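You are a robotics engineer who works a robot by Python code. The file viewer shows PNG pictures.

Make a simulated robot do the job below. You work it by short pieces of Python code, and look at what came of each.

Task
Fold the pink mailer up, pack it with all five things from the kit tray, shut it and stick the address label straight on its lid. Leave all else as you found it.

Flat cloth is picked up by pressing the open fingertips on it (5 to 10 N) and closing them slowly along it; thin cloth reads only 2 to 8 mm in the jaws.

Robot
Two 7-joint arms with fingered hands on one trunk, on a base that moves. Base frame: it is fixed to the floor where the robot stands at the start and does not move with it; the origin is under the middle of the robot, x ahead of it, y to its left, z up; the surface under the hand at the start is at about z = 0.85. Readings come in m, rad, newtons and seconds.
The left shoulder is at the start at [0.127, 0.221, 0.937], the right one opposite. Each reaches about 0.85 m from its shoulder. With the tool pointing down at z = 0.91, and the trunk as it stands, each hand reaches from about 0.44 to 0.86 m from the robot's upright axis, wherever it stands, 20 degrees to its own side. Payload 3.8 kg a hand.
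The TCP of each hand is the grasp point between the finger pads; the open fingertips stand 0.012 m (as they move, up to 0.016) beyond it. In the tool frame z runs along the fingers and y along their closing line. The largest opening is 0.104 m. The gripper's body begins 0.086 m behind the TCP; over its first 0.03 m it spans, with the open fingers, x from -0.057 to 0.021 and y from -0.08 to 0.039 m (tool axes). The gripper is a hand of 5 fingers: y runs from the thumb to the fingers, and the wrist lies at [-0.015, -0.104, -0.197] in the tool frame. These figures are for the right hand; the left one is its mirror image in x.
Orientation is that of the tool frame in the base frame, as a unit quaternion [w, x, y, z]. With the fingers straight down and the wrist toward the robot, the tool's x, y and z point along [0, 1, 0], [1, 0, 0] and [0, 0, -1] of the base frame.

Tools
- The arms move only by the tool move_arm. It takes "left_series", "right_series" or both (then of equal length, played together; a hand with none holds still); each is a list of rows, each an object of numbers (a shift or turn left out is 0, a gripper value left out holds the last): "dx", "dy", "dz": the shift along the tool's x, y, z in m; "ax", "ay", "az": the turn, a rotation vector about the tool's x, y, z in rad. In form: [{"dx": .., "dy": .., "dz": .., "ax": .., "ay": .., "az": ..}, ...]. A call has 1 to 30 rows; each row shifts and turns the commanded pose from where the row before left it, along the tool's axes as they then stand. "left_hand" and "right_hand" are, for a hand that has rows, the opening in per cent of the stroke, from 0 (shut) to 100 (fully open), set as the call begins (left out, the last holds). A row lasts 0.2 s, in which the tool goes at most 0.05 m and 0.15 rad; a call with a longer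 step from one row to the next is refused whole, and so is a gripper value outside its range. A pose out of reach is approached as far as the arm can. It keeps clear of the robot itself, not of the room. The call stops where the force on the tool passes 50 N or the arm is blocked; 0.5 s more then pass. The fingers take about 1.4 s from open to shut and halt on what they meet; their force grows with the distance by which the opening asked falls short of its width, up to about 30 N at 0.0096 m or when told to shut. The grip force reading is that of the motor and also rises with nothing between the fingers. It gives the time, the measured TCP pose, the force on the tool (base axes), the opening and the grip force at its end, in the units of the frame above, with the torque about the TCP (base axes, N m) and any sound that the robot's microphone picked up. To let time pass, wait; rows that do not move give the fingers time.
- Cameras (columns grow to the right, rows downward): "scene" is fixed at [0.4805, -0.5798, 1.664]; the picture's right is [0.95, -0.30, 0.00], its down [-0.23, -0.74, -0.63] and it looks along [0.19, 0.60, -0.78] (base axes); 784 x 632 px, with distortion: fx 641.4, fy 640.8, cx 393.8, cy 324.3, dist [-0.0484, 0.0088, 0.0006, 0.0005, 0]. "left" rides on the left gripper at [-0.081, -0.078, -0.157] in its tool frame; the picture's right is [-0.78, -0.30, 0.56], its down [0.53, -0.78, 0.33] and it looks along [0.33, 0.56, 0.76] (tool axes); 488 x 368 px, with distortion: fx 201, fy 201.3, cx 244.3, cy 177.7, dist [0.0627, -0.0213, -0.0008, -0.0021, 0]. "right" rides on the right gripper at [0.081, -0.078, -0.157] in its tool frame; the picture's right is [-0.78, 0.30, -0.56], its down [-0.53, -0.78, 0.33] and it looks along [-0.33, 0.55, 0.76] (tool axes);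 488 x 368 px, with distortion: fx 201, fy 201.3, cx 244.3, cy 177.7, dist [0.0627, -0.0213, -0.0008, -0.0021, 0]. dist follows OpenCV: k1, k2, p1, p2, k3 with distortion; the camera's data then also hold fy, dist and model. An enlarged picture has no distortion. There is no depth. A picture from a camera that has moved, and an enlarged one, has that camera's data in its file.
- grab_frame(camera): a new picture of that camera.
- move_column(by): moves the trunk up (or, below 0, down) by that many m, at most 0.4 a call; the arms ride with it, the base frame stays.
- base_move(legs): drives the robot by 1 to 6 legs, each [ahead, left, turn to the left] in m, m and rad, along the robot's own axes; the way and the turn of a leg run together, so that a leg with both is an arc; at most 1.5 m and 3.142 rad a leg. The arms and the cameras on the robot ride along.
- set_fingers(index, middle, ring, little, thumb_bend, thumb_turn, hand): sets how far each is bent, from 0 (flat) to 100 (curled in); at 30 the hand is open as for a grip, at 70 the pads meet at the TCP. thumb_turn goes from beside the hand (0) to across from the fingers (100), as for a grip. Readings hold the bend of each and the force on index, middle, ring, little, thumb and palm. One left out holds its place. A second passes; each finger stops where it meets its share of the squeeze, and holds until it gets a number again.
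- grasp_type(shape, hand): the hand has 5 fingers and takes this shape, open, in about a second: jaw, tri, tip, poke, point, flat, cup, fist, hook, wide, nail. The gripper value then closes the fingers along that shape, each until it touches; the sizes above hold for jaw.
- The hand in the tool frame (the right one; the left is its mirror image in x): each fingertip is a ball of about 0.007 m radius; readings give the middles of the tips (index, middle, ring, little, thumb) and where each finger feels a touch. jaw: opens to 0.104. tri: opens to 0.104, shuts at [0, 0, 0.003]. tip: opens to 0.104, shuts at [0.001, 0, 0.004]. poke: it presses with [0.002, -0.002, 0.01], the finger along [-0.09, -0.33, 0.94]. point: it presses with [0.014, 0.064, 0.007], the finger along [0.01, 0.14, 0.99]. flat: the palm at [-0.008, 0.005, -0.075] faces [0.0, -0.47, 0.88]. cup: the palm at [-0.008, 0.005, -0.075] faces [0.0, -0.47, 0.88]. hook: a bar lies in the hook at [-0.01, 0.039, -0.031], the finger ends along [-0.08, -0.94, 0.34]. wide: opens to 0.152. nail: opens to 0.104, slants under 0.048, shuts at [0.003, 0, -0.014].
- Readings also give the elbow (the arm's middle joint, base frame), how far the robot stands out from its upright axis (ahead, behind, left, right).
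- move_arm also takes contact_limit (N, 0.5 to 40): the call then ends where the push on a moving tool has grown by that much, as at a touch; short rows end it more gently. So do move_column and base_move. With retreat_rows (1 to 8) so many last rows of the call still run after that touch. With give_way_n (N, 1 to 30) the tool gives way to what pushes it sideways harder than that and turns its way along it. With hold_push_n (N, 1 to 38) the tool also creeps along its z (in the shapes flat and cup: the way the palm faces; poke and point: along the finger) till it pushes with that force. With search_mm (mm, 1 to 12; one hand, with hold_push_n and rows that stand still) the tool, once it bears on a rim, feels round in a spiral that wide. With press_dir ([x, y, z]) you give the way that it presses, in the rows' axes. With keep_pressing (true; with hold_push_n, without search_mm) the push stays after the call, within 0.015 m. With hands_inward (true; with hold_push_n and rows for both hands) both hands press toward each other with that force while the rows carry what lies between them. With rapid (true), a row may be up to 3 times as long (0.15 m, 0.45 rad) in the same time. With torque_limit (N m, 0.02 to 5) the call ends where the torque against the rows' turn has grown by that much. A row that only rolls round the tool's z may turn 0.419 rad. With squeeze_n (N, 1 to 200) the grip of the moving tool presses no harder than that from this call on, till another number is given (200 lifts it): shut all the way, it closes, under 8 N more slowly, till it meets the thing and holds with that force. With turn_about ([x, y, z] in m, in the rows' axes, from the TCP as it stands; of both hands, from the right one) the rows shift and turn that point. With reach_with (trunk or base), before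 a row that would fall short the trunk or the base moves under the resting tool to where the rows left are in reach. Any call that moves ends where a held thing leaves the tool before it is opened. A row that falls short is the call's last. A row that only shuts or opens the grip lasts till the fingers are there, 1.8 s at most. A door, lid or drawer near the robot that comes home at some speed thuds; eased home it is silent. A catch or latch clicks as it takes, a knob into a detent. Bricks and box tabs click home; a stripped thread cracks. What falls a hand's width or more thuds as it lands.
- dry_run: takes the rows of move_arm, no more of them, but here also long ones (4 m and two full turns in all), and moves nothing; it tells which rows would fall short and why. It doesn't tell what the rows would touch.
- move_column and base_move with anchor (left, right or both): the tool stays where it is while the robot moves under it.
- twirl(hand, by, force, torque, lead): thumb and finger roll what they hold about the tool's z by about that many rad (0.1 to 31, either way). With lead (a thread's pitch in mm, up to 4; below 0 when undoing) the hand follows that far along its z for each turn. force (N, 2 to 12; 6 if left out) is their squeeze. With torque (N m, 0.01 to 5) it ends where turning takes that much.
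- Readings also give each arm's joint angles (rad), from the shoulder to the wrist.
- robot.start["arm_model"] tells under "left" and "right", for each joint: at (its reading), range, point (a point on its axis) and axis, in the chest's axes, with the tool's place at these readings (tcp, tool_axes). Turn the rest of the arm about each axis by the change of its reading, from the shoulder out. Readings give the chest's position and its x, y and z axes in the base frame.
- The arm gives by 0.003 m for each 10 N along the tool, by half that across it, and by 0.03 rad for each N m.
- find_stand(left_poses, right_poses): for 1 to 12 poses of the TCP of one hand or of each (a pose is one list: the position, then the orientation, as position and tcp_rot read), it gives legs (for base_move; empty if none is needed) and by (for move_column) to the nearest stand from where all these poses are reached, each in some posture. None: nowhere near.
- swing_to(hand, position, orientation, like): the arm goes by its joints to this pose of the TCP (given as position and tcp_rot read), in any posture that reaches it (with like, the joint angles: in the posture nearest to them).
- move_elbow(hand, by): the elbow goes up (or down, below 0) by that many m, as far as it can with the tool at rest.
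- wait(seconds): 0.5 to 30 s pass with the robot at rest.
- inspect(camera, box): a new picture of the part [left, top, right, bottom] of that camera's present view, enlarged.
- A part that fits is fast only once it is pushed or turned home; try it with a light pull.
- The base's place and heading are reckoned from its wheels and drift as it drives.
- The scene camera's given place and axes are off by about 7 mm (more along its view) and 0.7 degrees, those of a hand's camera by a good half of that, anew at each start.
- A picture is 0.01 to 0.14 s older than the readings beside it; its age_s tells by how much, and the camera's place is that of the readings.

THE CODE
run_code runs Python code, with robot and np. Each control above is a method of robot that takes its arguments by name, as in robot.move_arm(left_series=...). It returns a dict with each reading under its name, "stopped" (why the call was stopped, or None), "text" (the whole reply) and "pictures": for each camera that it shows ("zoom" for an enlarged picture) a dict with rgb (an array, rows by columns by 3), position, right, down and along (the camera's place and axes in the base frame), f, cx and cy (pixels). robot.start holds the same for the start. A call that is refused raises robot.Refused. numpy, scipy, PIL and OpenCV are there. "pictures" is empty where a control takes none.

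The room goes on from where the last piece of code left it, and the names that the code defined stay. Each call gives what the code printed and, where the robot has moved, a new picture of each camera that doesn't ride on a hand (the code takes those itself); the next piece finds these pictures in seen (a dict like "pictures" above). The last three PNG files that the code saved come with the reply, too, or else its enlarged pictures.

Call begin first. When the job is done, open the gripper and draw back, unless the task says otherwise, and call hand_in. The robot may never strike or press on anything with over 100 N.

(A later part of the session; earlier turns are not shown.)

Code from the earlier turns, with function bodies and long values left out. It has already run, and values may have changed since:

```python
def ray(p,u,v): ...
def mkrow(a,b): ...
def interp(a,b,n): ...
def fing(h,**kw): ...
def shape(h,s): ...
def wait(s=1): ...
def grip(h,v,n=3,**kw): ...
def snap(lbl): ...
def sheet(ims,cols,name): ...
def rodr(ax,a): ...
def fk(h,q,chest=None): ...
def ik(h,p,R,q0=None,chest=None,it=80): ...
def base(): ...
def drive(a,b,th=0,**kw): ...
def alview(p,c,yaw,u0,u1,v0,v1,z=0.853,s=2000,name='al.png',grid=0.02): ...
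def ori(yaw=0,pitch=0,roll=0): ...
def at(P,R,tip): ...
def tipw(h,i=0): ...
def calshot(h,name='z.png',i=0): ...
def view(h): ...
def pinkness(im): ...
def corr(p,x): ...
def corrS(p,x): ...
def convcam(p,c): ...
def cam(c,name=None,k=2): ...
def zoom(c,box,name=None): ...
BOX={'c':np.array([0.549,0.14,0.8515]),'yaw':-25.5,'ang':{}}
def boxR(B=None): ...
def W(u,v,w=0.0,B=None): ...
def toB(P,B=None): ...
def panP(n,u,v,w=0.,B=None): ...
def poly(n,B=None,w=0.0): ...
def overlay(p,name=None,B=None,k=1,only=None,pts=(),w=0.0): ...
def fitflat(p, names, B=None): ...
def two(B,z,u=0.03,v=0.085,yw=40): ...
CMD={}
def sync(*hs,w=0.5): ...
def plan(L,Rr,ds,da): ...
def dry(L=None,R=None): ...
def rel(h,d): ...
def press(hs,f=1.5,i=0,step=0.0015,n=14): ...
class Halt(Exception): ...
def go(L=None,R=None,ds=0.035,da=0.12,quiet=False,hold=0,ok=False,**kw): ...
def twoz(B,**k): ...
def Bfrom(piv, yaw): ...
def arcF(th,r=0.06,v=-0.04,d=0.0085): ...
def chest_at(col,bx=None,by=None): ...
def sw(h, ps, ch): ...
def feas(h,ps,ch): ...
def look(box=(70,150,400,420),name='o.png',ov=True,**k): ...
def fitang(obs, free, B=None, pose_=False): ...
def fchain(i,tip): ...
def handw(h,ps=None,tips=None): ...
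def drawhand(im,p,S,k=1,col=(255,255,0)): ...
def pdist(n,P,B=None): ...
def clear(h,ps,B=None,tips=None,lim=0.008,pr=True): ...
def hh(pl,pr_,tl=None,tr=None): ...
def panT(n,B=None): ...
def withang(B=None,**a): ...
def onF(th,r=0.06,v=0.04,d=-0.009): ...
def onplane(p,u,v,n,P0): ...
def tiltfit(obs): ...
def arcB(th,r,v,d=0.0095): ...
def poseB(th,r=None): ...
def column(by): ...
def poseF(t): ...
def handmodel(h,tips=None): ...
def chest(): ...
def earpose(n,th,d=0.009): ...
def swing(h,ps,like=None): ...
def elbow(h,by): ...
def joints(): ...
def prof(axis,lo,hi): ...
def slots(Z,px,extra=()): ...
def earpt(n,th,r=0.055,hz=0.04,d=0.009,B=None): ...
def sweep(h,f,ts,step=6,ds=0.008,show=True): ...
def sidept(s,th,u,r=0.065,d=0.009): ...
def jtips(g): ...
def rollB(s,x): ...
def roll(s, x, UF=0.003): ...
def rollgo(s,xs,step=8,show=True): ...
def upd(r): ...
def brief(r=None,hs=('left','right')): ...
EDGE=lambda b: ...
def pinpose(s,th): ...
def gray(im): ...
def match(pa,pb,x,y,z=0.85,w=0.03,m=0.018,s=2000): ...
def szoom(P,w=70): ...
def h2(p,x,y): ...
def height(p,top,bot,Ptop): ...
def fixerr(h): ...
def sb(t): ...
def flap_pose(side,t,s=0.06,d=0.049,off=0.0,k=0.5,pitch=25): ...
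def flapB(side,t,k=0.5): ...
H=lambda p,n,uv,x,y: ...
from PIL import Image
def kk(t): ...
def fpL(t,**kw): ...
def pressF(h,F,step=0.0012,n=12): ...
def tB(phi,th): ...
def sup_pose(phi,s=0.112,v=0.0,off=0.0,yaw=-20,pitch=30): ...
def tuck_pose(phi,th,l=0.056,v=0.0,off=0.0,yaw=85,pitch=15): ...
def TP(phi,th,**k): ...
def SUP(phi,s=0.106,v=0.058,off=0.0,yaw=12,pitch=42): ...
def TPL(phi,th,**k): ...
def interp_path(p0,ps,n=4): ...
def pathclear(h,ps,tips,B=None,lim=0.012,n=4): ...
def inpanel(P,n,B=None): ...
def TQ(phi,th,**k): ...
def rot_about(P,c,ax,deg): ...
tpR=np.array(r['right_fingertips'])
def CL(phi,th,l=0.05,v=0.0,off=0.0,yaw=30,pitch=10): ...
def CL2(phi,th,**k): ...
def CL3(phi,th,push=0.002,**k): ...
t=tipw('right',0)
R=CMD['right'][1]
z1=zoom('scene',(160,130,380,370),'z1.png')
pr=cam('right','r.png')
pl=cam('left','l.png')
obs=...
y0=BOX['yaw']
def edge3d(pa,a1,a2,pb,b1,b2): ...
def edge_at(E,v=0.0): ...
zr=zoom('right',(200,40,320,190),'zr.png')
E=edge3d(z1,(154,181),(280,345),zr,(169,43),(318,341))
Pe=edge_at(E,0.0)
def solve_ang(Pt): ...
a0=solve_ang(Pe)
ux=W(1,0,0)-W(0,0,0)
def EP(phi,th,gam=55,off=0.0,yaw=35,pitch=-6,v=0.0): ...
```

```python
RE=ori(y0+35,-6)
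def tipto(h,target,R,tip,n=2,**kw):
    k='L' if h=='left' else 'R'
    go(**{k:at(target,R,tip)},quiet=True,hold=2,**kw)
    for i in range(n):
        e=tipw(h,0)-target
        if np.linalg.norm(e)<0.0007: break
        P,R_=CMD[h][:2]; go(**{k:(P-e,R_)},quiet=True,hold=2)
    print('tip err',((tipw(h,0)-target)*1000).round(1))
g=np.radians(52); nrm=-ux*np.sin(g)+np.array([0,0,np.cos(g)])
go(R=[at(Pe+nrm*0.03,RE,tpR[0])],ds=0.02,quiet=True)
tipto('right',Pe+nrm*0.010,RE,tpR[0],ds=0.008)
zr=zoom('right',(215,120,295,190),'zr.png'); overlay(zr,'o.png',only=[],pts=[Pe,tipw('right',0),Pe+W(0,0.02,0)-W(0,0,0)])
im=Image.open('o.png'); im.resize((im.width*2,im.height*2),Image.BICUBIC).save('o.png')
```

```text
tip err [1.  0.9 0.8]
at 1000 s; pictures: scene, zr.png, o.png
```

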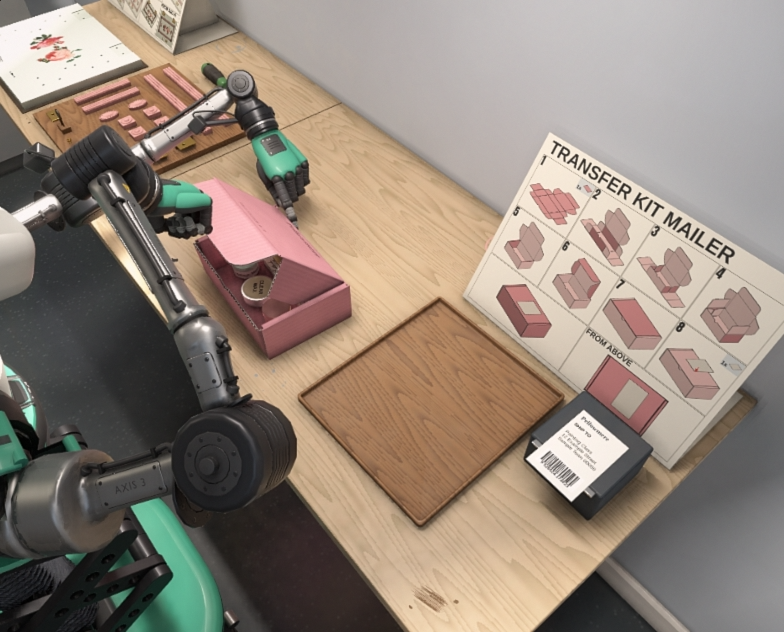

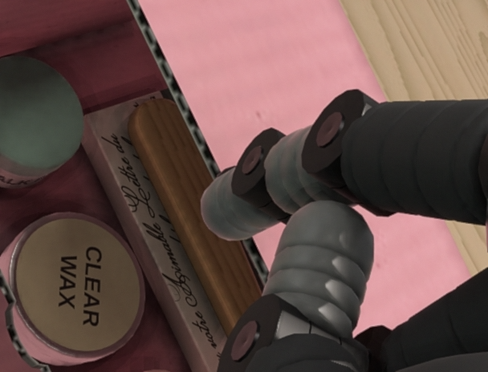

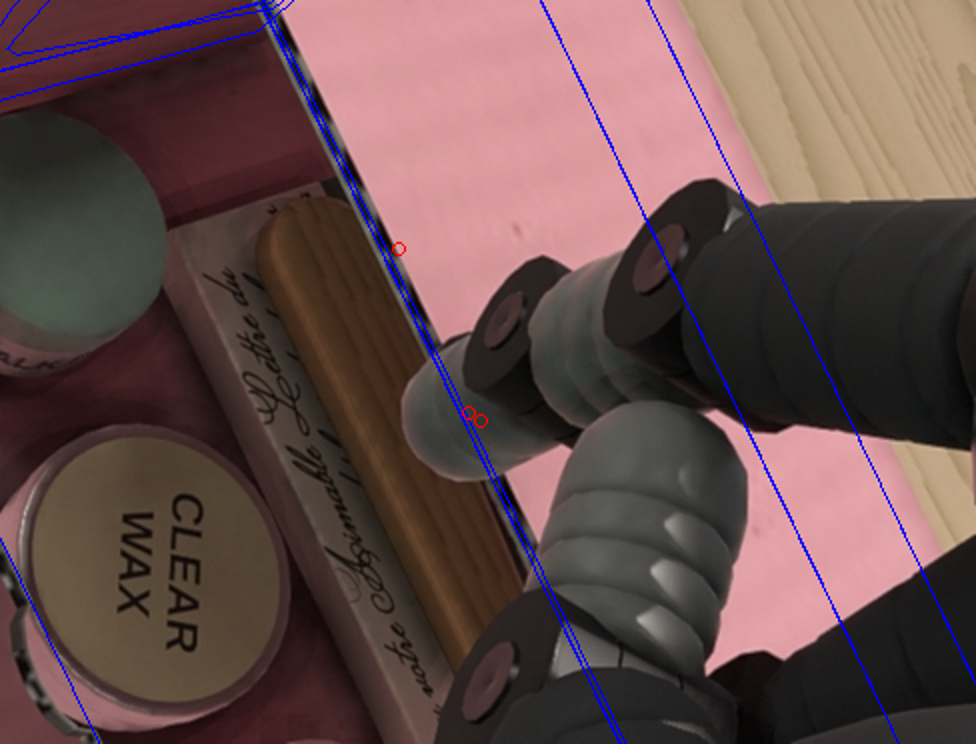

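```python
base_off=CMD['right'][0]-nrm*0.003-EP(*a0,gam=52)[0]; print(base_off)
def EQ(phi,th,push=0.003):
    P,R=EP(phi,th,gam=52); g2=np.radians(58)
    return (P+base_off+push*(ux*np.sin(g2)-np.array([0,0,np.cos(g2)])),R)
go(R=[EQ(*a0,push=0),EQ(46,42,0.002),EQ(49,50,0.003),EQ(52,62,0.003)],ds=0.004,ok=True); brief()
zr=zoom('right',(190,60,330,220),'zr.png'); z1=zoom('scene',(165,170,375,370)); overlay(z1,'o.png',B=tB(52,62),only=['lid','tuck','F','SR','fR'])
```

```text
[-0.0002  0.0005  0.0006]
R tip [ 0.4318 -0.0093  0.996 ] err [ 1.5 -0.1  1.3] 0.01 F [-1.5 -0.2  2.7] gap 0.0272 ff [1.7, 0.0, 0.1, 0.1, 0.1, 0.0]
L tip [0.6254 0.0499 0.9057] err [ 1.5 -0.9  2.3] 0.005 F [ 0.1  0.4 -0.4] gap 0.0273 ff [0.4, 0.0, 0.0, 0.0, 0.0, 0.0]
R tip [ 0.4318 -0.0093  0.996 ] err [ 1.5 -0.1  1.3] 0.01 F [-1.5 -0.2  2.7] gap 0.0272 ff [1.7, 0.0, 0.1, 0.1, 0.1, 0.0]
at 1004 s; pictures: scene, zr.png, o.png
```

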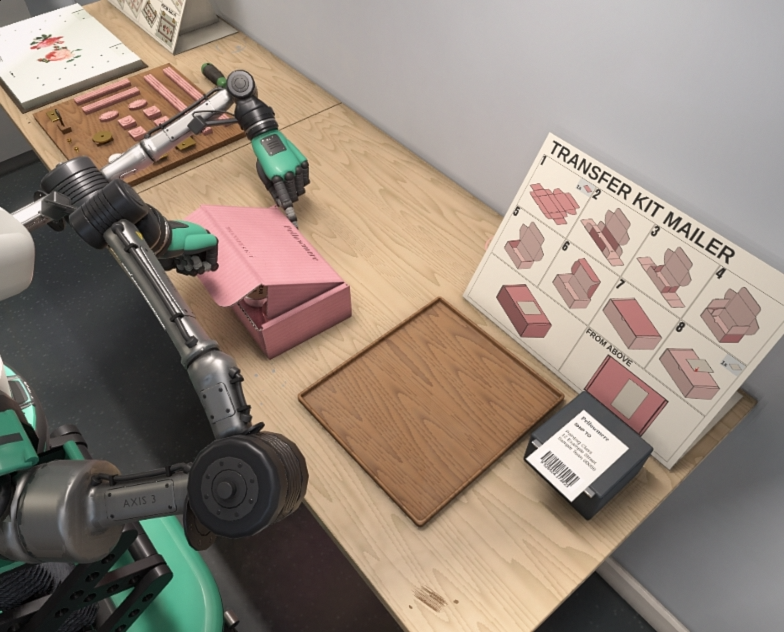

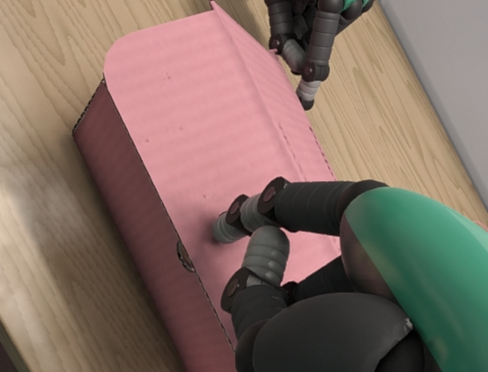

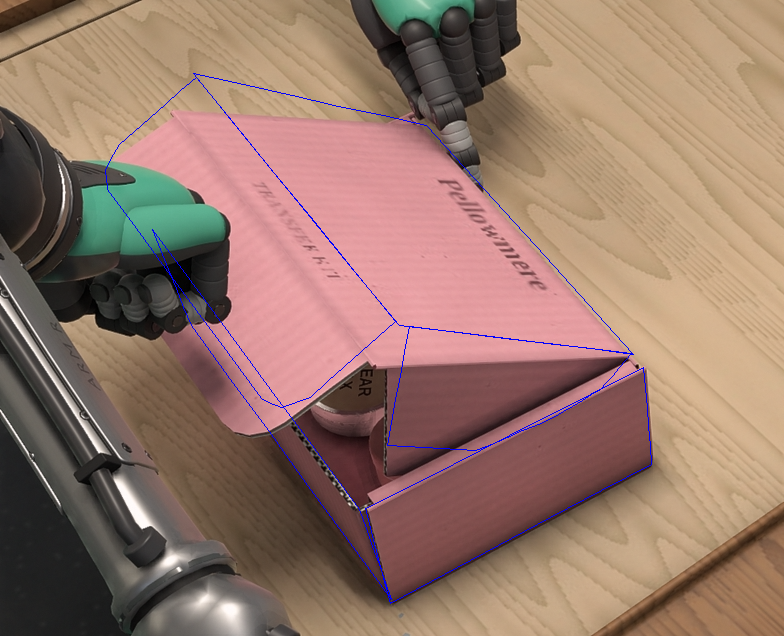

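```python
sync('right'); t=tipw('right',0); R=CMD['right'][1]
go(R=[at(t+np.array([0.0,0,0.02]),R,tpR[0]),at(t+np.array([0.003,0,0.05]),R,tpR[0]),at(t+np.array([0.0,0,0.085]),R,tpR[0])],ds=0.008,quiet=True)
def FL(phi,th,up=0.005,off=0.0,yaw=35,pitch=-24,push=0.0):
    B=tB(phi,th); R=ori(y0+yaw,pitch); fd=R@np.array([0.01,0.14,0.99])
    du,dw=fd@ux,fd[2]; a=np.array([du,dw])/np.hypot(du,dw)      # finger axis in the u-w plane (toward the tip)
    n=np.array([a[1],-a[0]]); n=n if n[0]<0 else -n                # from the edge to the finger axis
    c2=n*(0.0075+off-push)+a*up
    c=panP('tuck',0.37,0,-0.0015,B)+ux*c2[0]+np.array([0,0,c2[1]])
    return at(c,R,tpR[0])
for yw,pt in ((35,-24),(25,-24)):
  for x in ((43,35),(48,50),(50,65),(50,80),(49,99)):
    ps=FL(*x,yaw=yw,pitch=pt); print(yw,x,sw('right',[ps],chest()),end=' '); clear('right',ps,B=tB(*x),tips=tpR,lim=0.01)
  dry(None,[FL(43,35,off=0.025,yaw=yw,pitch=pt)]+[FL(*x,yaw=yw,pitch=pt) for x in ((43,35),(48,50),(50,65),(50,80),(49,99))]);
```

```text
35 (43, 35) [0.4549] Traceback (most recent call last):
  File "code34", line 30, in handw
    S,N=handmodel(h,tips); p,R=ps or pose(h); S=S.copy(); S[:,:3]=S[:,:3]@R.T+p; return S,N
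        ~~~~~~~~~^^^^^^^^
  File "code63", line 6, in handmodel
    S,N=_hm(h,tips); sg=1 if h=='right' else -1
        ~~~^^^^^^^^
  File "code34", line 19, in handmodel
    c=fchain(i,t[i]); cap(c[0],c[1],0.011,0.01,5,nm+'1');cap(c[1],c[2],0.009,0.0085,3,nm+'2');cap(c[2],c[3],0.008,0.007,4,nm+'3')
  File "code34", line 6, in fchain
    m=MCP[i];L=FL[i]; d=tip-m; D=np.hypot(d[1],d[2]); best=None
               ~~^^^
TypeError: 'function' object is not subscriptable
at 1008 s; pictures: scene
```

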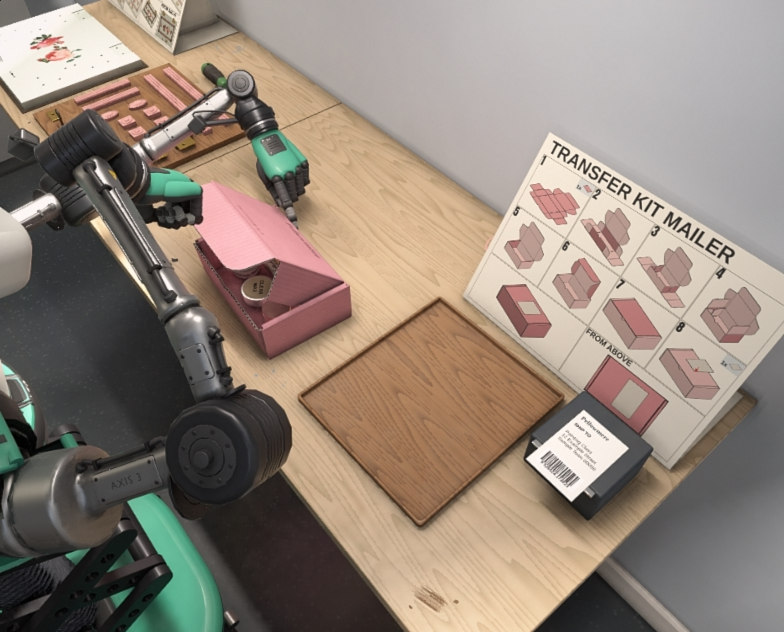

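```python
import linecache
FLK=FL
FL=[(0.045,0.025,0.021),(0.045,0.025,0.021),(0.045,0.025,0.021),(0.040,0.022,0.019)]
import types,dis,ast,re
def gl(co):
    s={i.argval for i in dis.get_instructions(co) if i.opname=='LOAD_GLOBAL'}
    for c in co.co_consts:
        if isinstance(c,types.CodeType): s|=gl(c)
    return s
cur=max(int(k[4:]) for k in linecache.cache if re.fullmatch(r'code\d+',k)); print(cur)
first=[n for n in range(1,cur) if 'import inspect as _i' in ''.join(linecache.getlines('code%d'%n))][-1]; print(first)
assigned=set()
for n in range(first,cur):
    try: co=compile(''.join(linecache.getlines('code%d'%n)),'x','exec')
    except Exception: continue
    assigned|={i.argval for i in dis.get_instructions(co) if i.opname=='STORE_NAME'}
for k,f in list(globals().items()):
    if isinstance(f,types.FunctionType) and re.fullmatch(r'code\d+',f.__code__.co_filename) and int(f.__code__.co_filename[4:])<first:
        x=gl(f.__code__)&assigned
        if x: print(k,x)
for yw,pt in ((35,-24),(25,-24)):
  for x in ((43,35),(48,50),(50,65),(50,80),(49,99)):
    ps=FLK(*x,yaw=yw,pitch=pt); print(yw,x,sw('right',[ps],chest()),end=' '); clear('right',ps,B=tB(*x),tips=tpR,lim=0.01)
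  dry(None,[FLK(43,35,off=0.025,yaw=yw,pitch=pt)]+[FLK(*x,yaw=yw,pitch=pt) for x in ((43,35),(48,50),(50,65),(50,80),(49,99))]);
```

```text
203
104
topview {'Image'}
cam {'Image'}
zoom {'Image'}
snap {'Image'}
sheet {'Image'}
calshot {'Image'}
overlay {'Image'}
twoz {'zr', 'zl'}
look {'Image'}
fchain {'FL'}
prof {'g'}
35 (43, 35) [0.4549] r ['tuck:ix3 -1']
35 (48, 50) [0.4276] r ['tuck:ix3 -1']
35 (50, 65) [0.4157] r ['tuck:ix3 -0']
35 (50, 80) [0.4144] r ['tuck:ix3 -0']
35 (49, 99) [0.4217] r ['tuck:ix3 -0']
every row is in reach
right fingertips at the last pose, as now bent (base frame): [[0.427, 0.16, 0.961], [0.422, 0.113, 1.042], [0.433, 0.104, 1.047], [0.444, 0.098, 1.052], [0.423, 0.15, 1.003]]
25 (43, 35) [0.4513] r ['tuck:ix3 -1']
25 (48, 50) [0.424] r ['tuck:ix3 -1']
25 (50, 65) [0.4119] r ['tuck:ix3 -0']
25 (50, 80) [0.4103] r ['tuck:ix3 -0']
25 (49, 99) [0.4172] r ['tuck:ix3 -0']
every row is in reach
right fingertips at the last pose, as now bent (base frame): [[0.427, 0.16, 0.961], [0.414, 0.115, 1.042], [0.423, 0.104, 1.048], [0.433, 0.096, 1.052], [0.421, 0.15, 1.003]]
at 1008 s; pictures: scene
```

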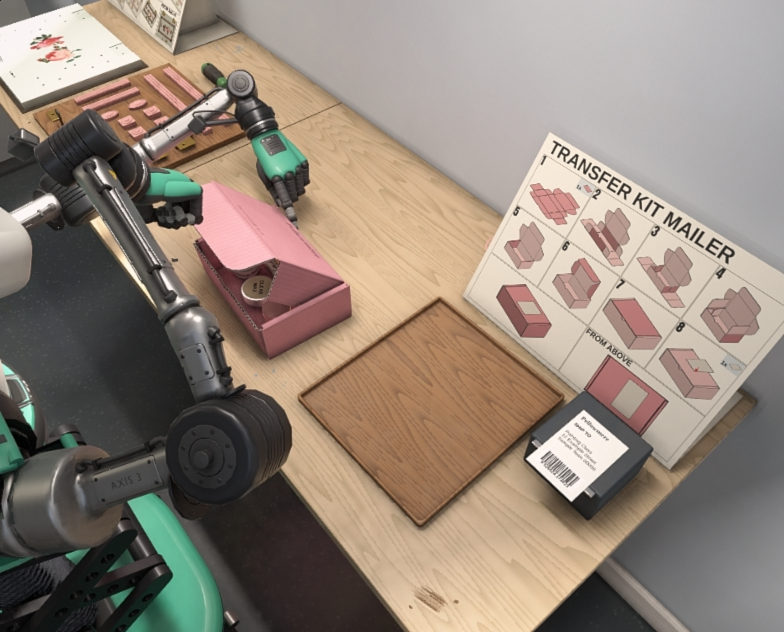

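```python
R=CMD['right'][1]; t=tipw('right',0)
go(R=[at(t+np.array([-0.025,0,-0.005]),ori(y0+35,-14),tpR[0]),FLK(44,38,off=0.022)],ds=0.012,da=0.06,hold=2); joints()
z1=zoom('scene',(165,160,325,320),'z1.png'); zr=zoom('right',(170,70,320,200),'zr.png')
```

```text
R tip [ 0.4142 -0.0083  1.046 ] err [-0.4  0.1 -1.3] 0.003 F [-0.2 -0.   0.2] gap 0.0278 ff [0.0, 0.0, 0.0, 0.1, 0.1, 0.1]
left [1.709, 0.295, -0.702, 0.677, 1.66, -1.724, -1.279] [0.3505 0.2794 0.9823]
right [2.409, 0.55, -1.286, 1.775, 1.984, -1.831, 0.82] [ 0.2991 -0.3575  1.1501]
at 1010 s; pictures: scene, z1.png, zr.png
```

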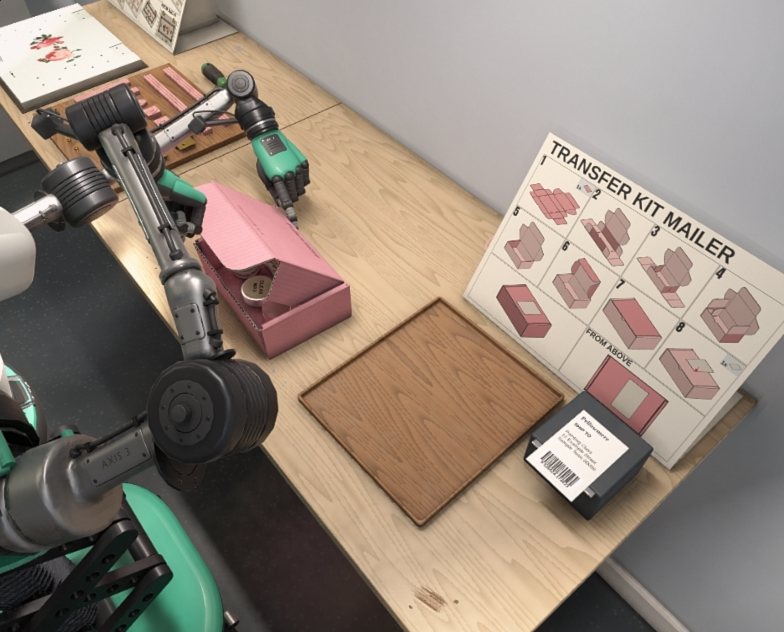

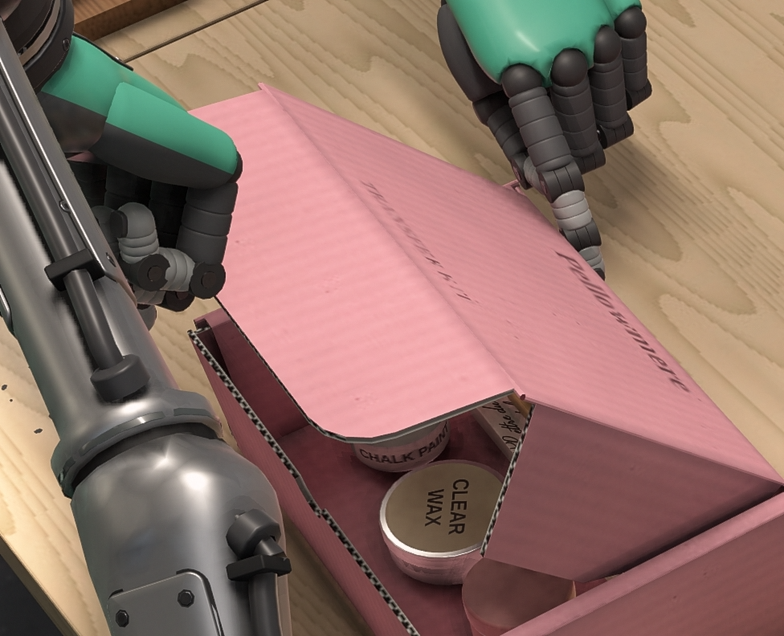

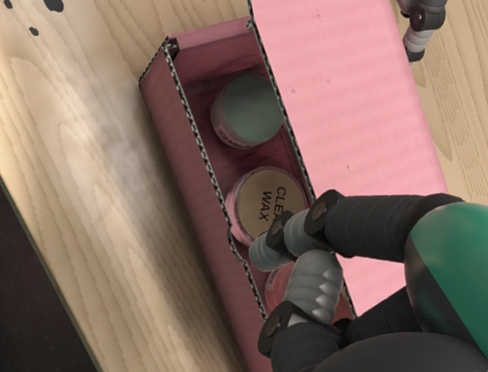

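```python
E=edge3d(z1,(219,300),(305,415),zr,(253,20),(314,195))
Pe=edge_at(E,0.0); a0=solve_ang(Pe); print('edge',toB(Pe),a0)
q=FLK(*a0,off=0.003); tipto('right',q[0]+q[1]@tpR[0],q[1],tpR[0],ds=0.006)
base_off=CMD['right'][0]-q[0]; print(base_off)
def FQ(phi,th,push=0.003,**k):
    P,R=FLK(phi,th,push=push,**k); return (P+base_off,R)
p0,t0=a0
go(R=[FQ(p0,t0,0),FQ(p0+2,t0+7,0.002),FQ(p0+4,t0+14,0.003),FQ(p0+5,60,0.003)],ds=0.003,ok=True); brief()
zr=zoom('right',(170,70,320,200),'zr.png'); z1=zoom('scene',(165,170,375,370)); overlay(z1,'o.png',B=tB(p0+5,60),only=['lid','tuck','F','SR','fR'])
```

```text
edge [-0.0951 -0.      0.1932] [45.3634 34.7082]
tip err [-0.3 -1.3 -0.8]
[ 0.0006 -0.0026  0.0017]
R tip [ 0.426  -0.0104  0.9962] err [-1.   1.9 -1.4] 0.007 F [-1.9 -0.2  1.6] gap 0.027 ff [2.7, 0.1, 0.0, 0.1, 0.0, 0.0]
L tip [0.625  0.0486 0.9064] err [ 1.1 -2.1  3. ] 0.005 F [0.1 1.  0.2] gap 0.0274 ff [0.9, 0.0, 0.0, 0.0, 0.1, 0.0]
R tip [ 0.426  -0.0104  0.9962] err [-1.   1.9 -1.4] 0.007 F [-1.9 -0.2  1.6] gap 0.027 ff [2.7, 0.1, 0.0, 0.1, 0.0, 0.0]
at 1016 s; pictures: scene, zr.png, o.png
```

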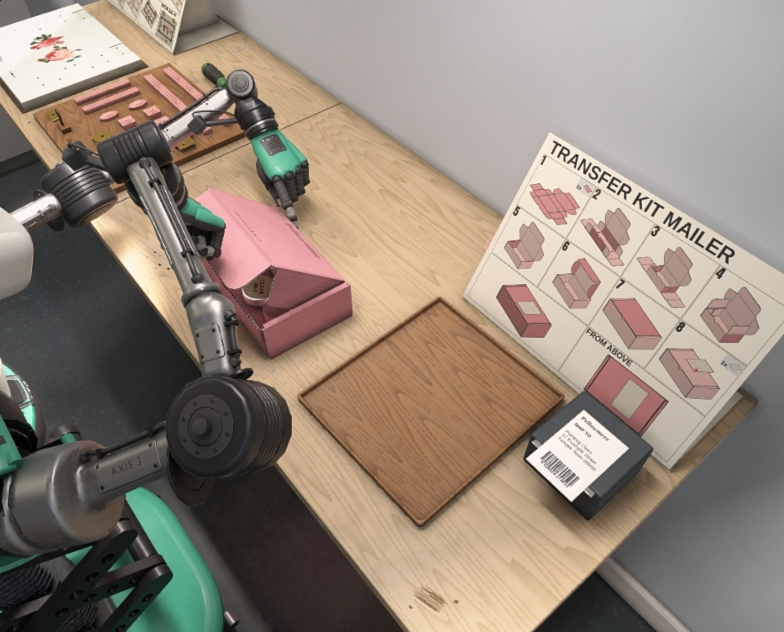

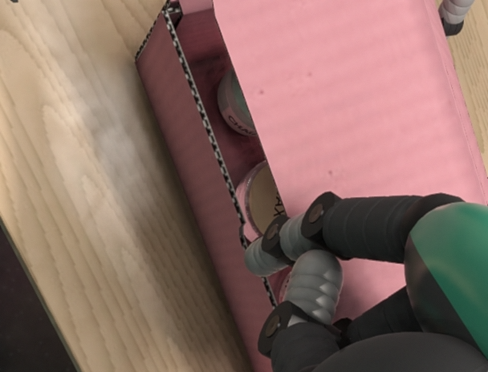

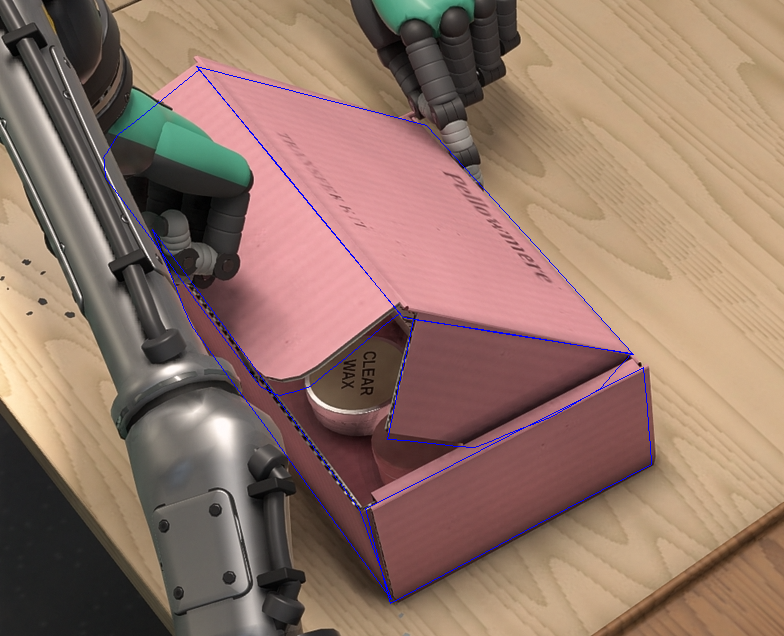

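```python
go(R=[FQ(51,72),FQ(51,84)],ds=0.004,ok=True); brief()
z0=zoom('scene',(165,170,375,370)); overlay(z0,'o0.png',B=tB(50,82),only=['lid','tuck','F','SR','fR'])
go(R=[FQ(51,92),FQ(51,100)],ds=0.004,ok=True); brief()
zr=zoom('right',(170,70,320,200),'zr.png'); z1=zoom('scene',(165,170,375,370)); overlay(z1,'o.png',B=tB(50,98),only=['lid','tuck','F','SR','fR'])
```

```text
R tip [ 0.4389 -0.0146  0.9697] err [-1.6 -0.  -2.1] 0.006 F [-4.   0.6  0.6] gap 0.027 ff [3.6, 0.0, 0.0, 0.0, 0.1, 0.0]
L tip [0.6264 0.0485 0.9066] err [ 1.5 -2.   3.1] 0.009 F [ 3.6  0.6 -0.8] gap 0.0273 ff [2.3, 0.2, 0.0, 0.0, 0.0, 0.0]
R tip [ 0.4389 -0.0146  0.9697] err [-1.6 -0.  -2.1] 0.006 F [-4.   0.6  0.6] gap 0.027 ff [3.6, 0.0, 0.0, 0.0, 0.1, 0.0]
R tip [ 0.4559 -0.0133  0.9578] err [-0.2  0.7 -1.1] 0.006 F [-2.6 -0.6  1.1] gap 0.027 ff [3.0, 0.0, 0.1, 0.0, 0.1, 0.0]
L tip [0.6264 0.0485 0.9066] err [ 1.5 -2.   3.1] 0.009 F [ 1.8 -0.1  0.3] gap 0.0273 ff [2.3, 0.0, 0.0, 0.0, 0.0, 0.0]
R tip [ 0.4559 -0.0133  0.9578] err [-0.2  0.7 -1.1] 0.006 F [-2.6 -0.6  1.1] gap 0.027 ff [3.0, 0.0, 0.1, 0.0, 0.1, 0.0]
at 1020 s; pictures: scene, o0.png, zr.png, o.png
```

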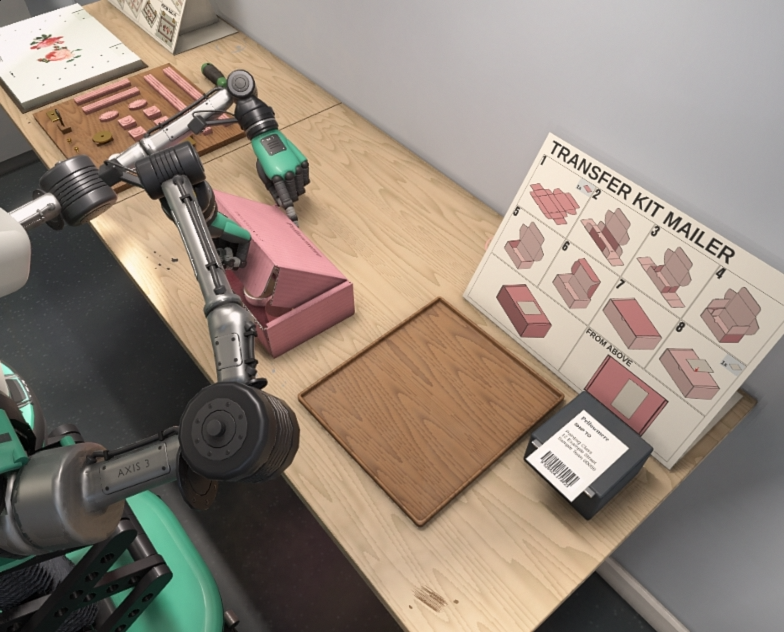

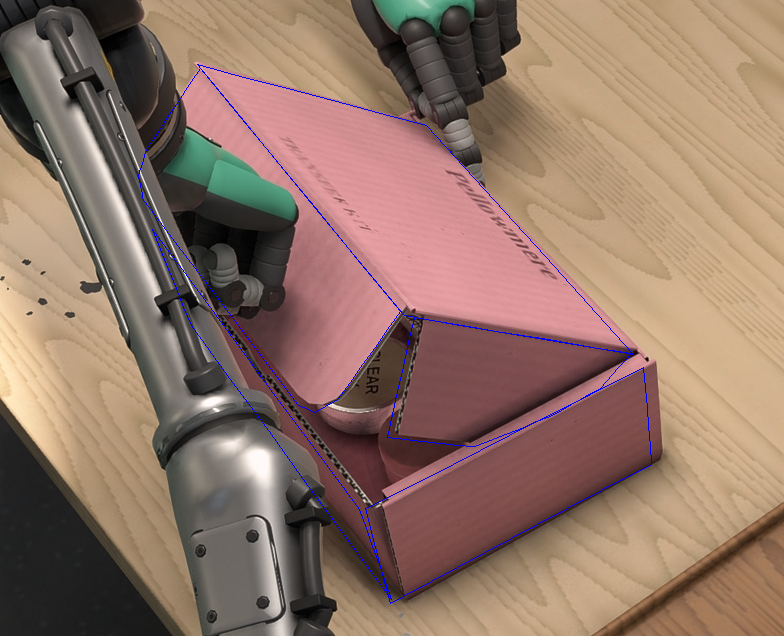

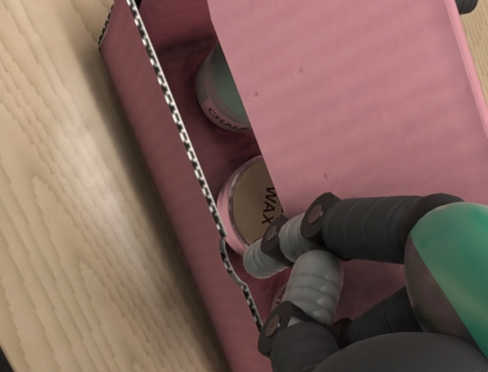

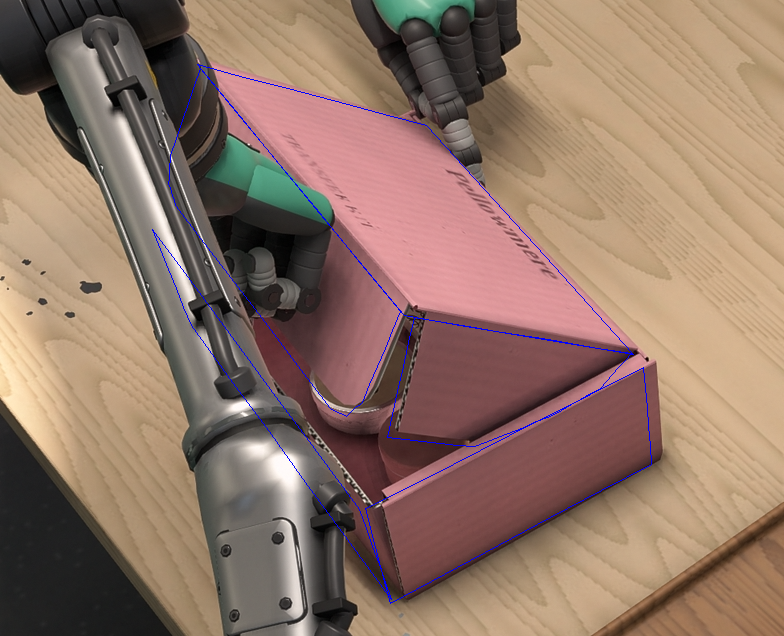

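```python
BOX['ang']['lid']=51; BOX['ang']['tuck']=96
obs=[(z1,'SR',(-0.078,-0.1935),(382,506)),(z1,'SR',(-0.078,-0.118),(403,595)),(z1,'SR',(0.078,-0.118),(661,458)),(z1,'SR',(0.078,-0.1935),(655,364)),
(z1,'lid',(0.301,-0.1068),(415,309)),(z1,'fR',(0.271,-0.174),(396,432)),(z1,'tuck',(0.37,-0.085),(328,403)),(z1,'tuck',(0.352,-0.1036),(370,399))]
fitang(obs,['lid','tuck'],pose_=True); y0=BOX['yaw']; ux=W(1,0,0)-W(0,0,0)
print(toB(panP('tuck',0.37,0,-0.0015)), toB(tipw('right',0)))
overlay(z1,'o.png',only=['lid','tuck','F','SR','fR']); overlay(zr,'o2.png',only=['lid','tuck','F'],w=-0.0015)
```

```text
{'lid': np.float64(52.0), 'tuck': np.float64(92.3)} [ 0.542  -0.0164 -2.9754] res [-3.5 -2.2 -1.   3.1  0.4  0.6 -0.8 -2.5  2.2  1.5  3.5  0.7  2.9  0.6 -3.8 -1.9]
[-0.079  -0.      0.1173] [-0.0861 -0.0013  0.1063]
at 1020 s; pictures: o.png, o2.png
```

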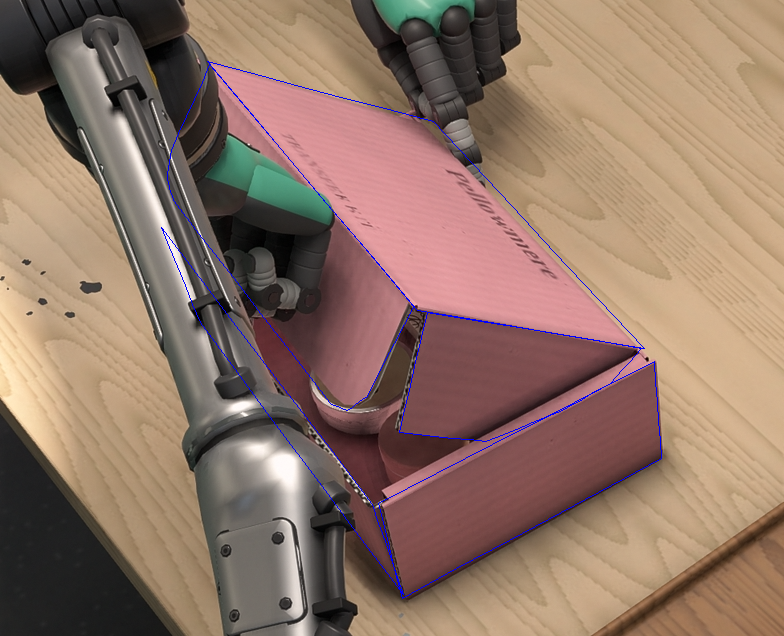

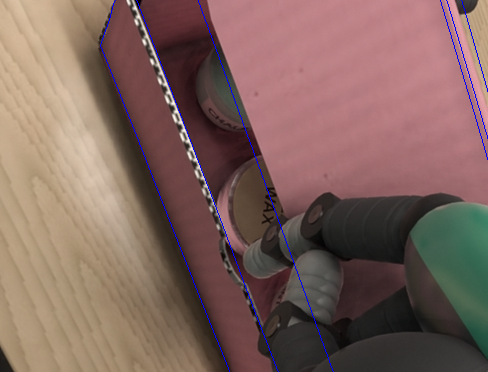

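```python
P,R=CMD['right'][:2]
def dE(a,b): return panP('tuck',0.37,0,-0.0015,tB(*b))-panP('tuck',0.37,0,-0.0015,tB(*a))
go(R=(P+dE((50,94),(50,98)),R),ds=0.003,hold=1)
back=[(P+dE((50,94),x),R) for x in ((49.5,85),(48,72),(46,60),(45,52))]
back.append((back[-1][0]+np.array([-0.02,0,0.012]),R))
go(R=back,ds=0.006,hold=1); brief()
z1=zoom('scene',(165,170,375,370),'z1.png'); zr=zoom('right',(170,70,320,200),'zr.png')
```

```text
R tip [ 0.4601 -0.0142  0.9546] err [-1.1  1.  -1.5] 0.005 F [-3.3 -0.8  1.9] gap 0.027 ff [2.9, 0.0, 0.0, 0.0, 0.0, 0.0]
R tip [ 0.4203 -0.0127  1.0271] err [-0.7  0.5 -0.9] 0.005 F [0.3 0.2 0.5] gap 0.0275 ff [0.0, 0.0, 0.1, 0.0, 0.0, 0.1]
L tip [0.624  0.0481 0.9064] err [ 1.3 -2.1  2.9] 0.005 F [ 0.6 -0.8  0.3] gap 0.0274 ff [0.4, 0.0, 0.1, 0.0, 0.0, 0.1]
R tip [ 0.4203 -0.0127  1.0271] err [-0.7  0.5 -0.9] 0.005 F [0.3 0.2 0.5] gap 0.0275 ff [0.0, 0.0, 0.1, 0.0, 0.0, 0.1]
at 1024 s; pictures: scene, z1.png, zr.png
```

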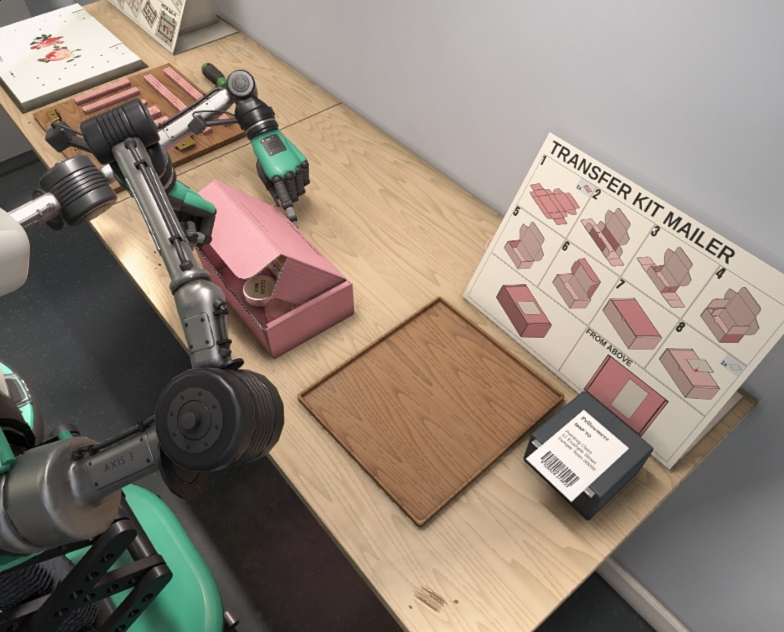

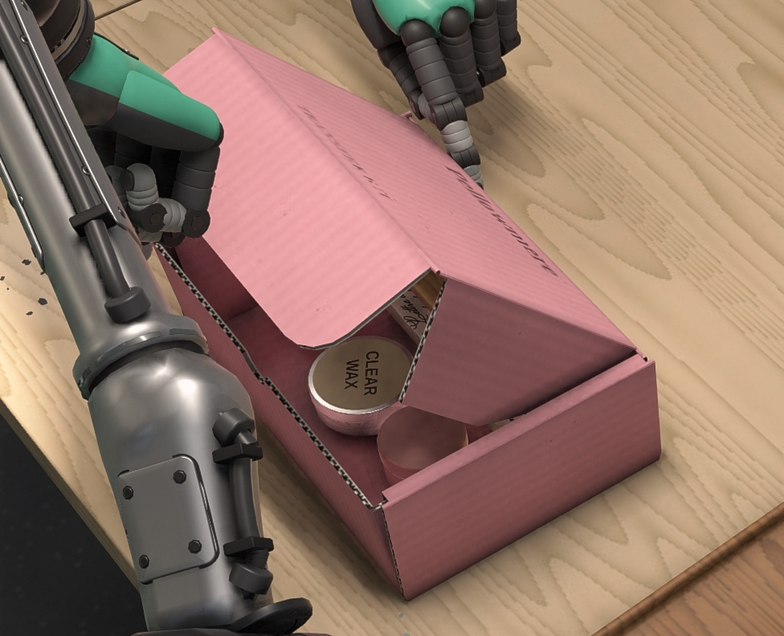

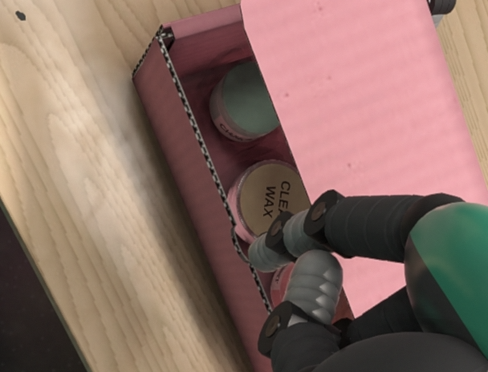

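```python
BOX['ang']['lid']=44; BOX['ang']['tuck']=62
obs=[(z1,'SR',(-0.078,-0.1935),(382,507)),(z1,'SR',(-0.078,-0.118),(407,599)),(z1,'SR',(0.078,-0.118),(660,458)),(z1,'SR',(0.078,-0.1935),(654,364)),
(z1,'lid',(0.301,-0.1068),(437,272)),(z1,'lid',(0.301,0.1068),(214,30)),(z1,'fR',(0.271,-0.174),(401,400)),(z1,'tuck',(0.37,-0.085),(285,337)),(z1,'tuck',(0.352,-0.1036),(343,339)),
(zr,'SL',(-0.078,0.118),(133,76)),(zr,'SL',(-0.078,0.1935),(162,27))]
fitang(obs,['lid','tuck'],pose_=True); y0=BOX['yaw']; ux=W(1,0,0)-W(0,0,0)
E=edge3d(z1,(204,240),(282,333),zr,(247,35),(310,200)); Pe=edge_at(E,0.0); print('tuck edge',toB(Pe),solve_ang(Pe))
Ef=edge3d(z1,(170,260),(360,492),zr,(164,50),(269,310)); print('front wall top (mid thickness)',[toB(edge_at(Ef,v)) for v in (-0.08,0,0.08)], toB(panP('F',-0.152,0,0)))
```

```text
{'lid': np.float64(44.1), 'tuck': np.float64(60.5)} [ 0.5391 -0.0166 -1.703 ] res [-1.9 -0.3 -3.4  2.  -0.5 -0.8 -1.8 -3.9  3.6  3.   3.8  1.8  2.2  4.7  2.9 -0.4 -0.7 -1.6 -3.8 -0.3 -0.8 -3.5]
tuck edge [-0.0901  0.      0.1709] [42.7475 59.9018]
front wall top (mid thickness) [array([-0.0799, -0.08  ,  0.071 ]), array([-0.0815,  0.    ,  0.0743]), array([-0.083 ,  0.08  ,  0.0777])] [-0.0805 -0.      0.0753]
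at 1024 s; pictures: none, as the robot has not moved
```

```python
p0,t0=42.7,60
def C4(phi,th,push=0.0,l=None,**k):
    ab=phi+th
    a=dict(yaw=40,pitch=float(np.interp(ab,[103,165],[2,14])),l=l if l is not None else float(np.interp(ab,[103,165],[0.056,0.050])),off=-push); a.update(k); return CL(phi,th,**a)
ap=[at(tipw('right',0)+np.array([0,0,0.02]),ori(y0+38,-10),tpR[0]),C4(p0,t0,push=-0.018),C4(p0,t0,push=-0.003)]
pathclear('right',ap[:2],tpR,lim=0.006)
go(R=ap[:2],ds=0.012,da=0.08,quiet=True)
q=ap[2]; tipto('right',q[0]+q[1]@tpR[0],q[1],tpR[0],n=1,ds=0.006); base_off=CMD['right'][0]-q[0]; print(base_off)
def C5(*a,**k):
    P,R=C4(*a,**k); return (P+base_off,R)
go(R=[C5(p0,t0),C5(50,66,0.001),C5(53,76,0.002),C5(54,88,0.003),C5(54,100,0.004)],ds=0.004,da=0.04,ok=True); brief()
z1=zoom('scene',(165,170,375,370),'z1.png'); zr=zoom('right',(150,60,320,220),'zr.png'); overlay(z1,'o.png',B=tB(54,100),only=['lid','tuck','F','SR','fR'])
```

```text
tip err [-0.5  3.1  0.9]
[ 0.0014 -0.0013  0.0018]
R tip [ 0.4672 -0.0144  0.9683] err [-2.2  2.1 -2.5] 0.002 F [-2.8 -0.4  1.5] gap 0.0272 ff [2.9, 0.1, 0.0, 0.0, 0.0, 0.0]
L tip [0.6241 0.0481 0.9067] err [ 1.2 -2.1  3.1] 0.005 F [1.8 0.  0.5] gap 0.0274 ff [1.3, 0.1, 0.0, 0.1, 0.1, 0.0]
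R tip [ 0.4672 -0.0144  0.9683] err [-2.2  2.1 -2.5] 0.002 F [-2.8 -0.4  1.5] gap 0.0272 ff [2.9, 0.1, 0.0, 0.0, 0.0, 0.0]
at 1033 s; pictures: scene, z1.png, zr.png, o.png
```

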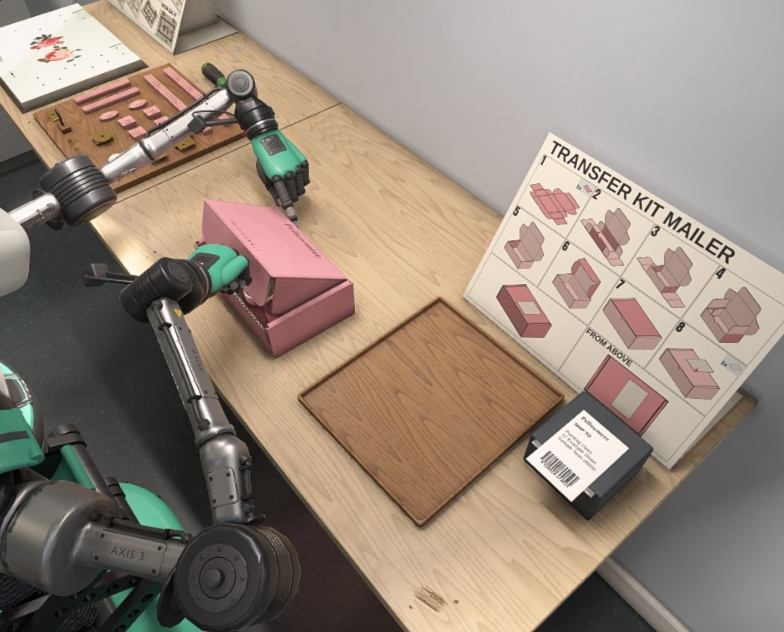

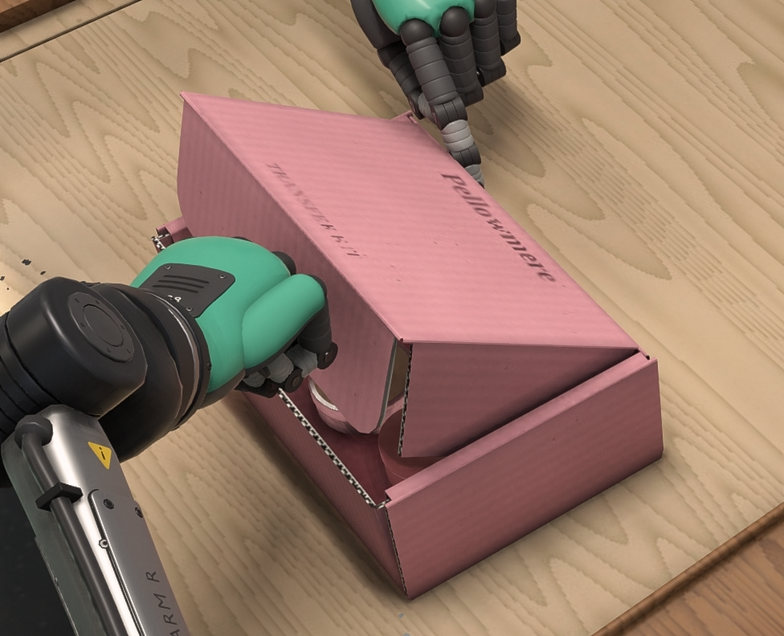

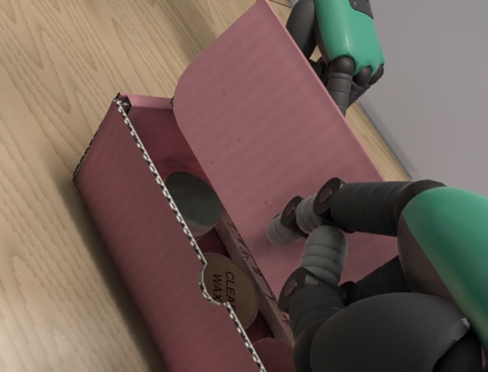

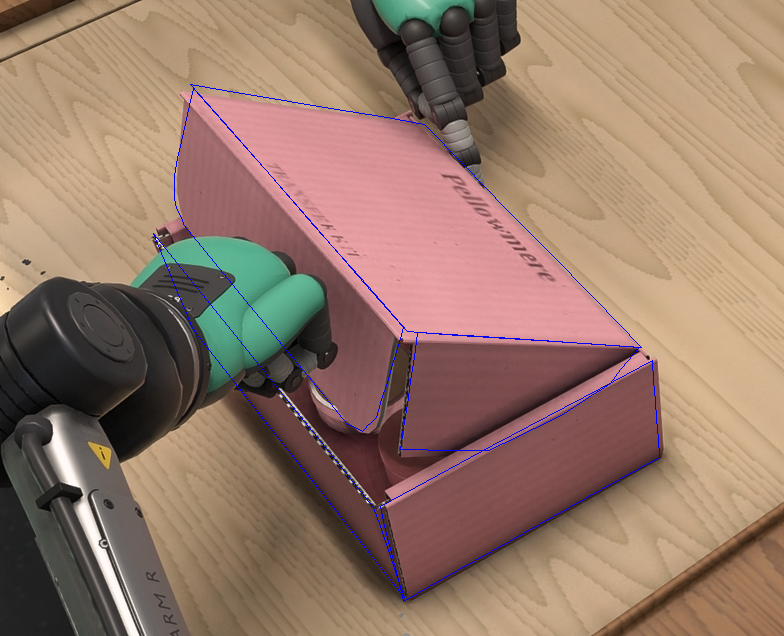

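```python
BOX['ang']['lid']=59; BOX['ang']['tuck']=101
obs=[(z1,'SR',(-0.078,-0.1935),(386,506)),(z1,'SR',(-0.078,-0.118),(409,597)),(z1,'SR',(0.078,-0.118),(662,455)),(z1,'SR',(0.078,-0.1935),(657,361)),(z1,'F',(-0.152,0.1165),(155,240)),
(z1,'lid',(0.301,-0.1068),(402,342)),(z1,'lid',(0.301,0.1068),(184,96)),(z1,'fR',(0.271,-0.174),(400,455)),(z1,'tuck',(0.37,-0.085),(352,428)),(z1,'tuck',(0.352,-0.1036),(385,412)),
(zr,'SL',(-0.078,0.118),(73,181)),(zr,'SL',(-0.078,0.1935),(118,95))]
fitang(obs,['lid','tuck'],pose_=True); y0=BOX['yaw']; ux=W(1,0,0)-W(0,0,0)
print('edge',toB(panP('tuck',0.37,0,-0.0015)),'finger',inpanel(tipw('right',0),'tuck')-[0.301,0,0],toB(tipw('right',0)))
overlay(zr,'o2.png',only=['tuck','F'],w=-0.0015)
im=Image.open('o2.png'); im.resize((im.width*2,im.height*2),Image.BICUBIC).save('o2.png')
ph=BOX['ang']['lid']-2; th=BOX['ang']['tuck']
for dp in (3,6,9,12,15): print(dp,toB(panP('tuck',0.37,0,-0.0015,tB(ph+dp,th))))
```

```text
{'lid': np.float64(57.6), 'tuck': np.float64(102.4)} [ 0.5395 -0.0164 -1.1404] res [-2.6 -0.  -2.3  3.3 -1.2 -0.2 -3.5 -3.4 -2.2 -5.2  4.9 -4.   2.6 -3.3  3.7 -0.7  3.6  1.  -2.4 10.7 -2.8 -0.7  0.5  0.7]
edge [-0.0716  0.      0.0959] finger [ 0.0499  0.0006 -0.01  ] [-0.0723  0.0006  0.1168]
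3 [-0.0725  0.      0.0879]
6 [-0.073  0.     0.08 ]
9 [-0.0731  0.      0.072 ]
12 [-0.0727  0.      0.0641]
15 [-0.072   0.      0.0561]
at 1033 s; pictures: o2.png
```

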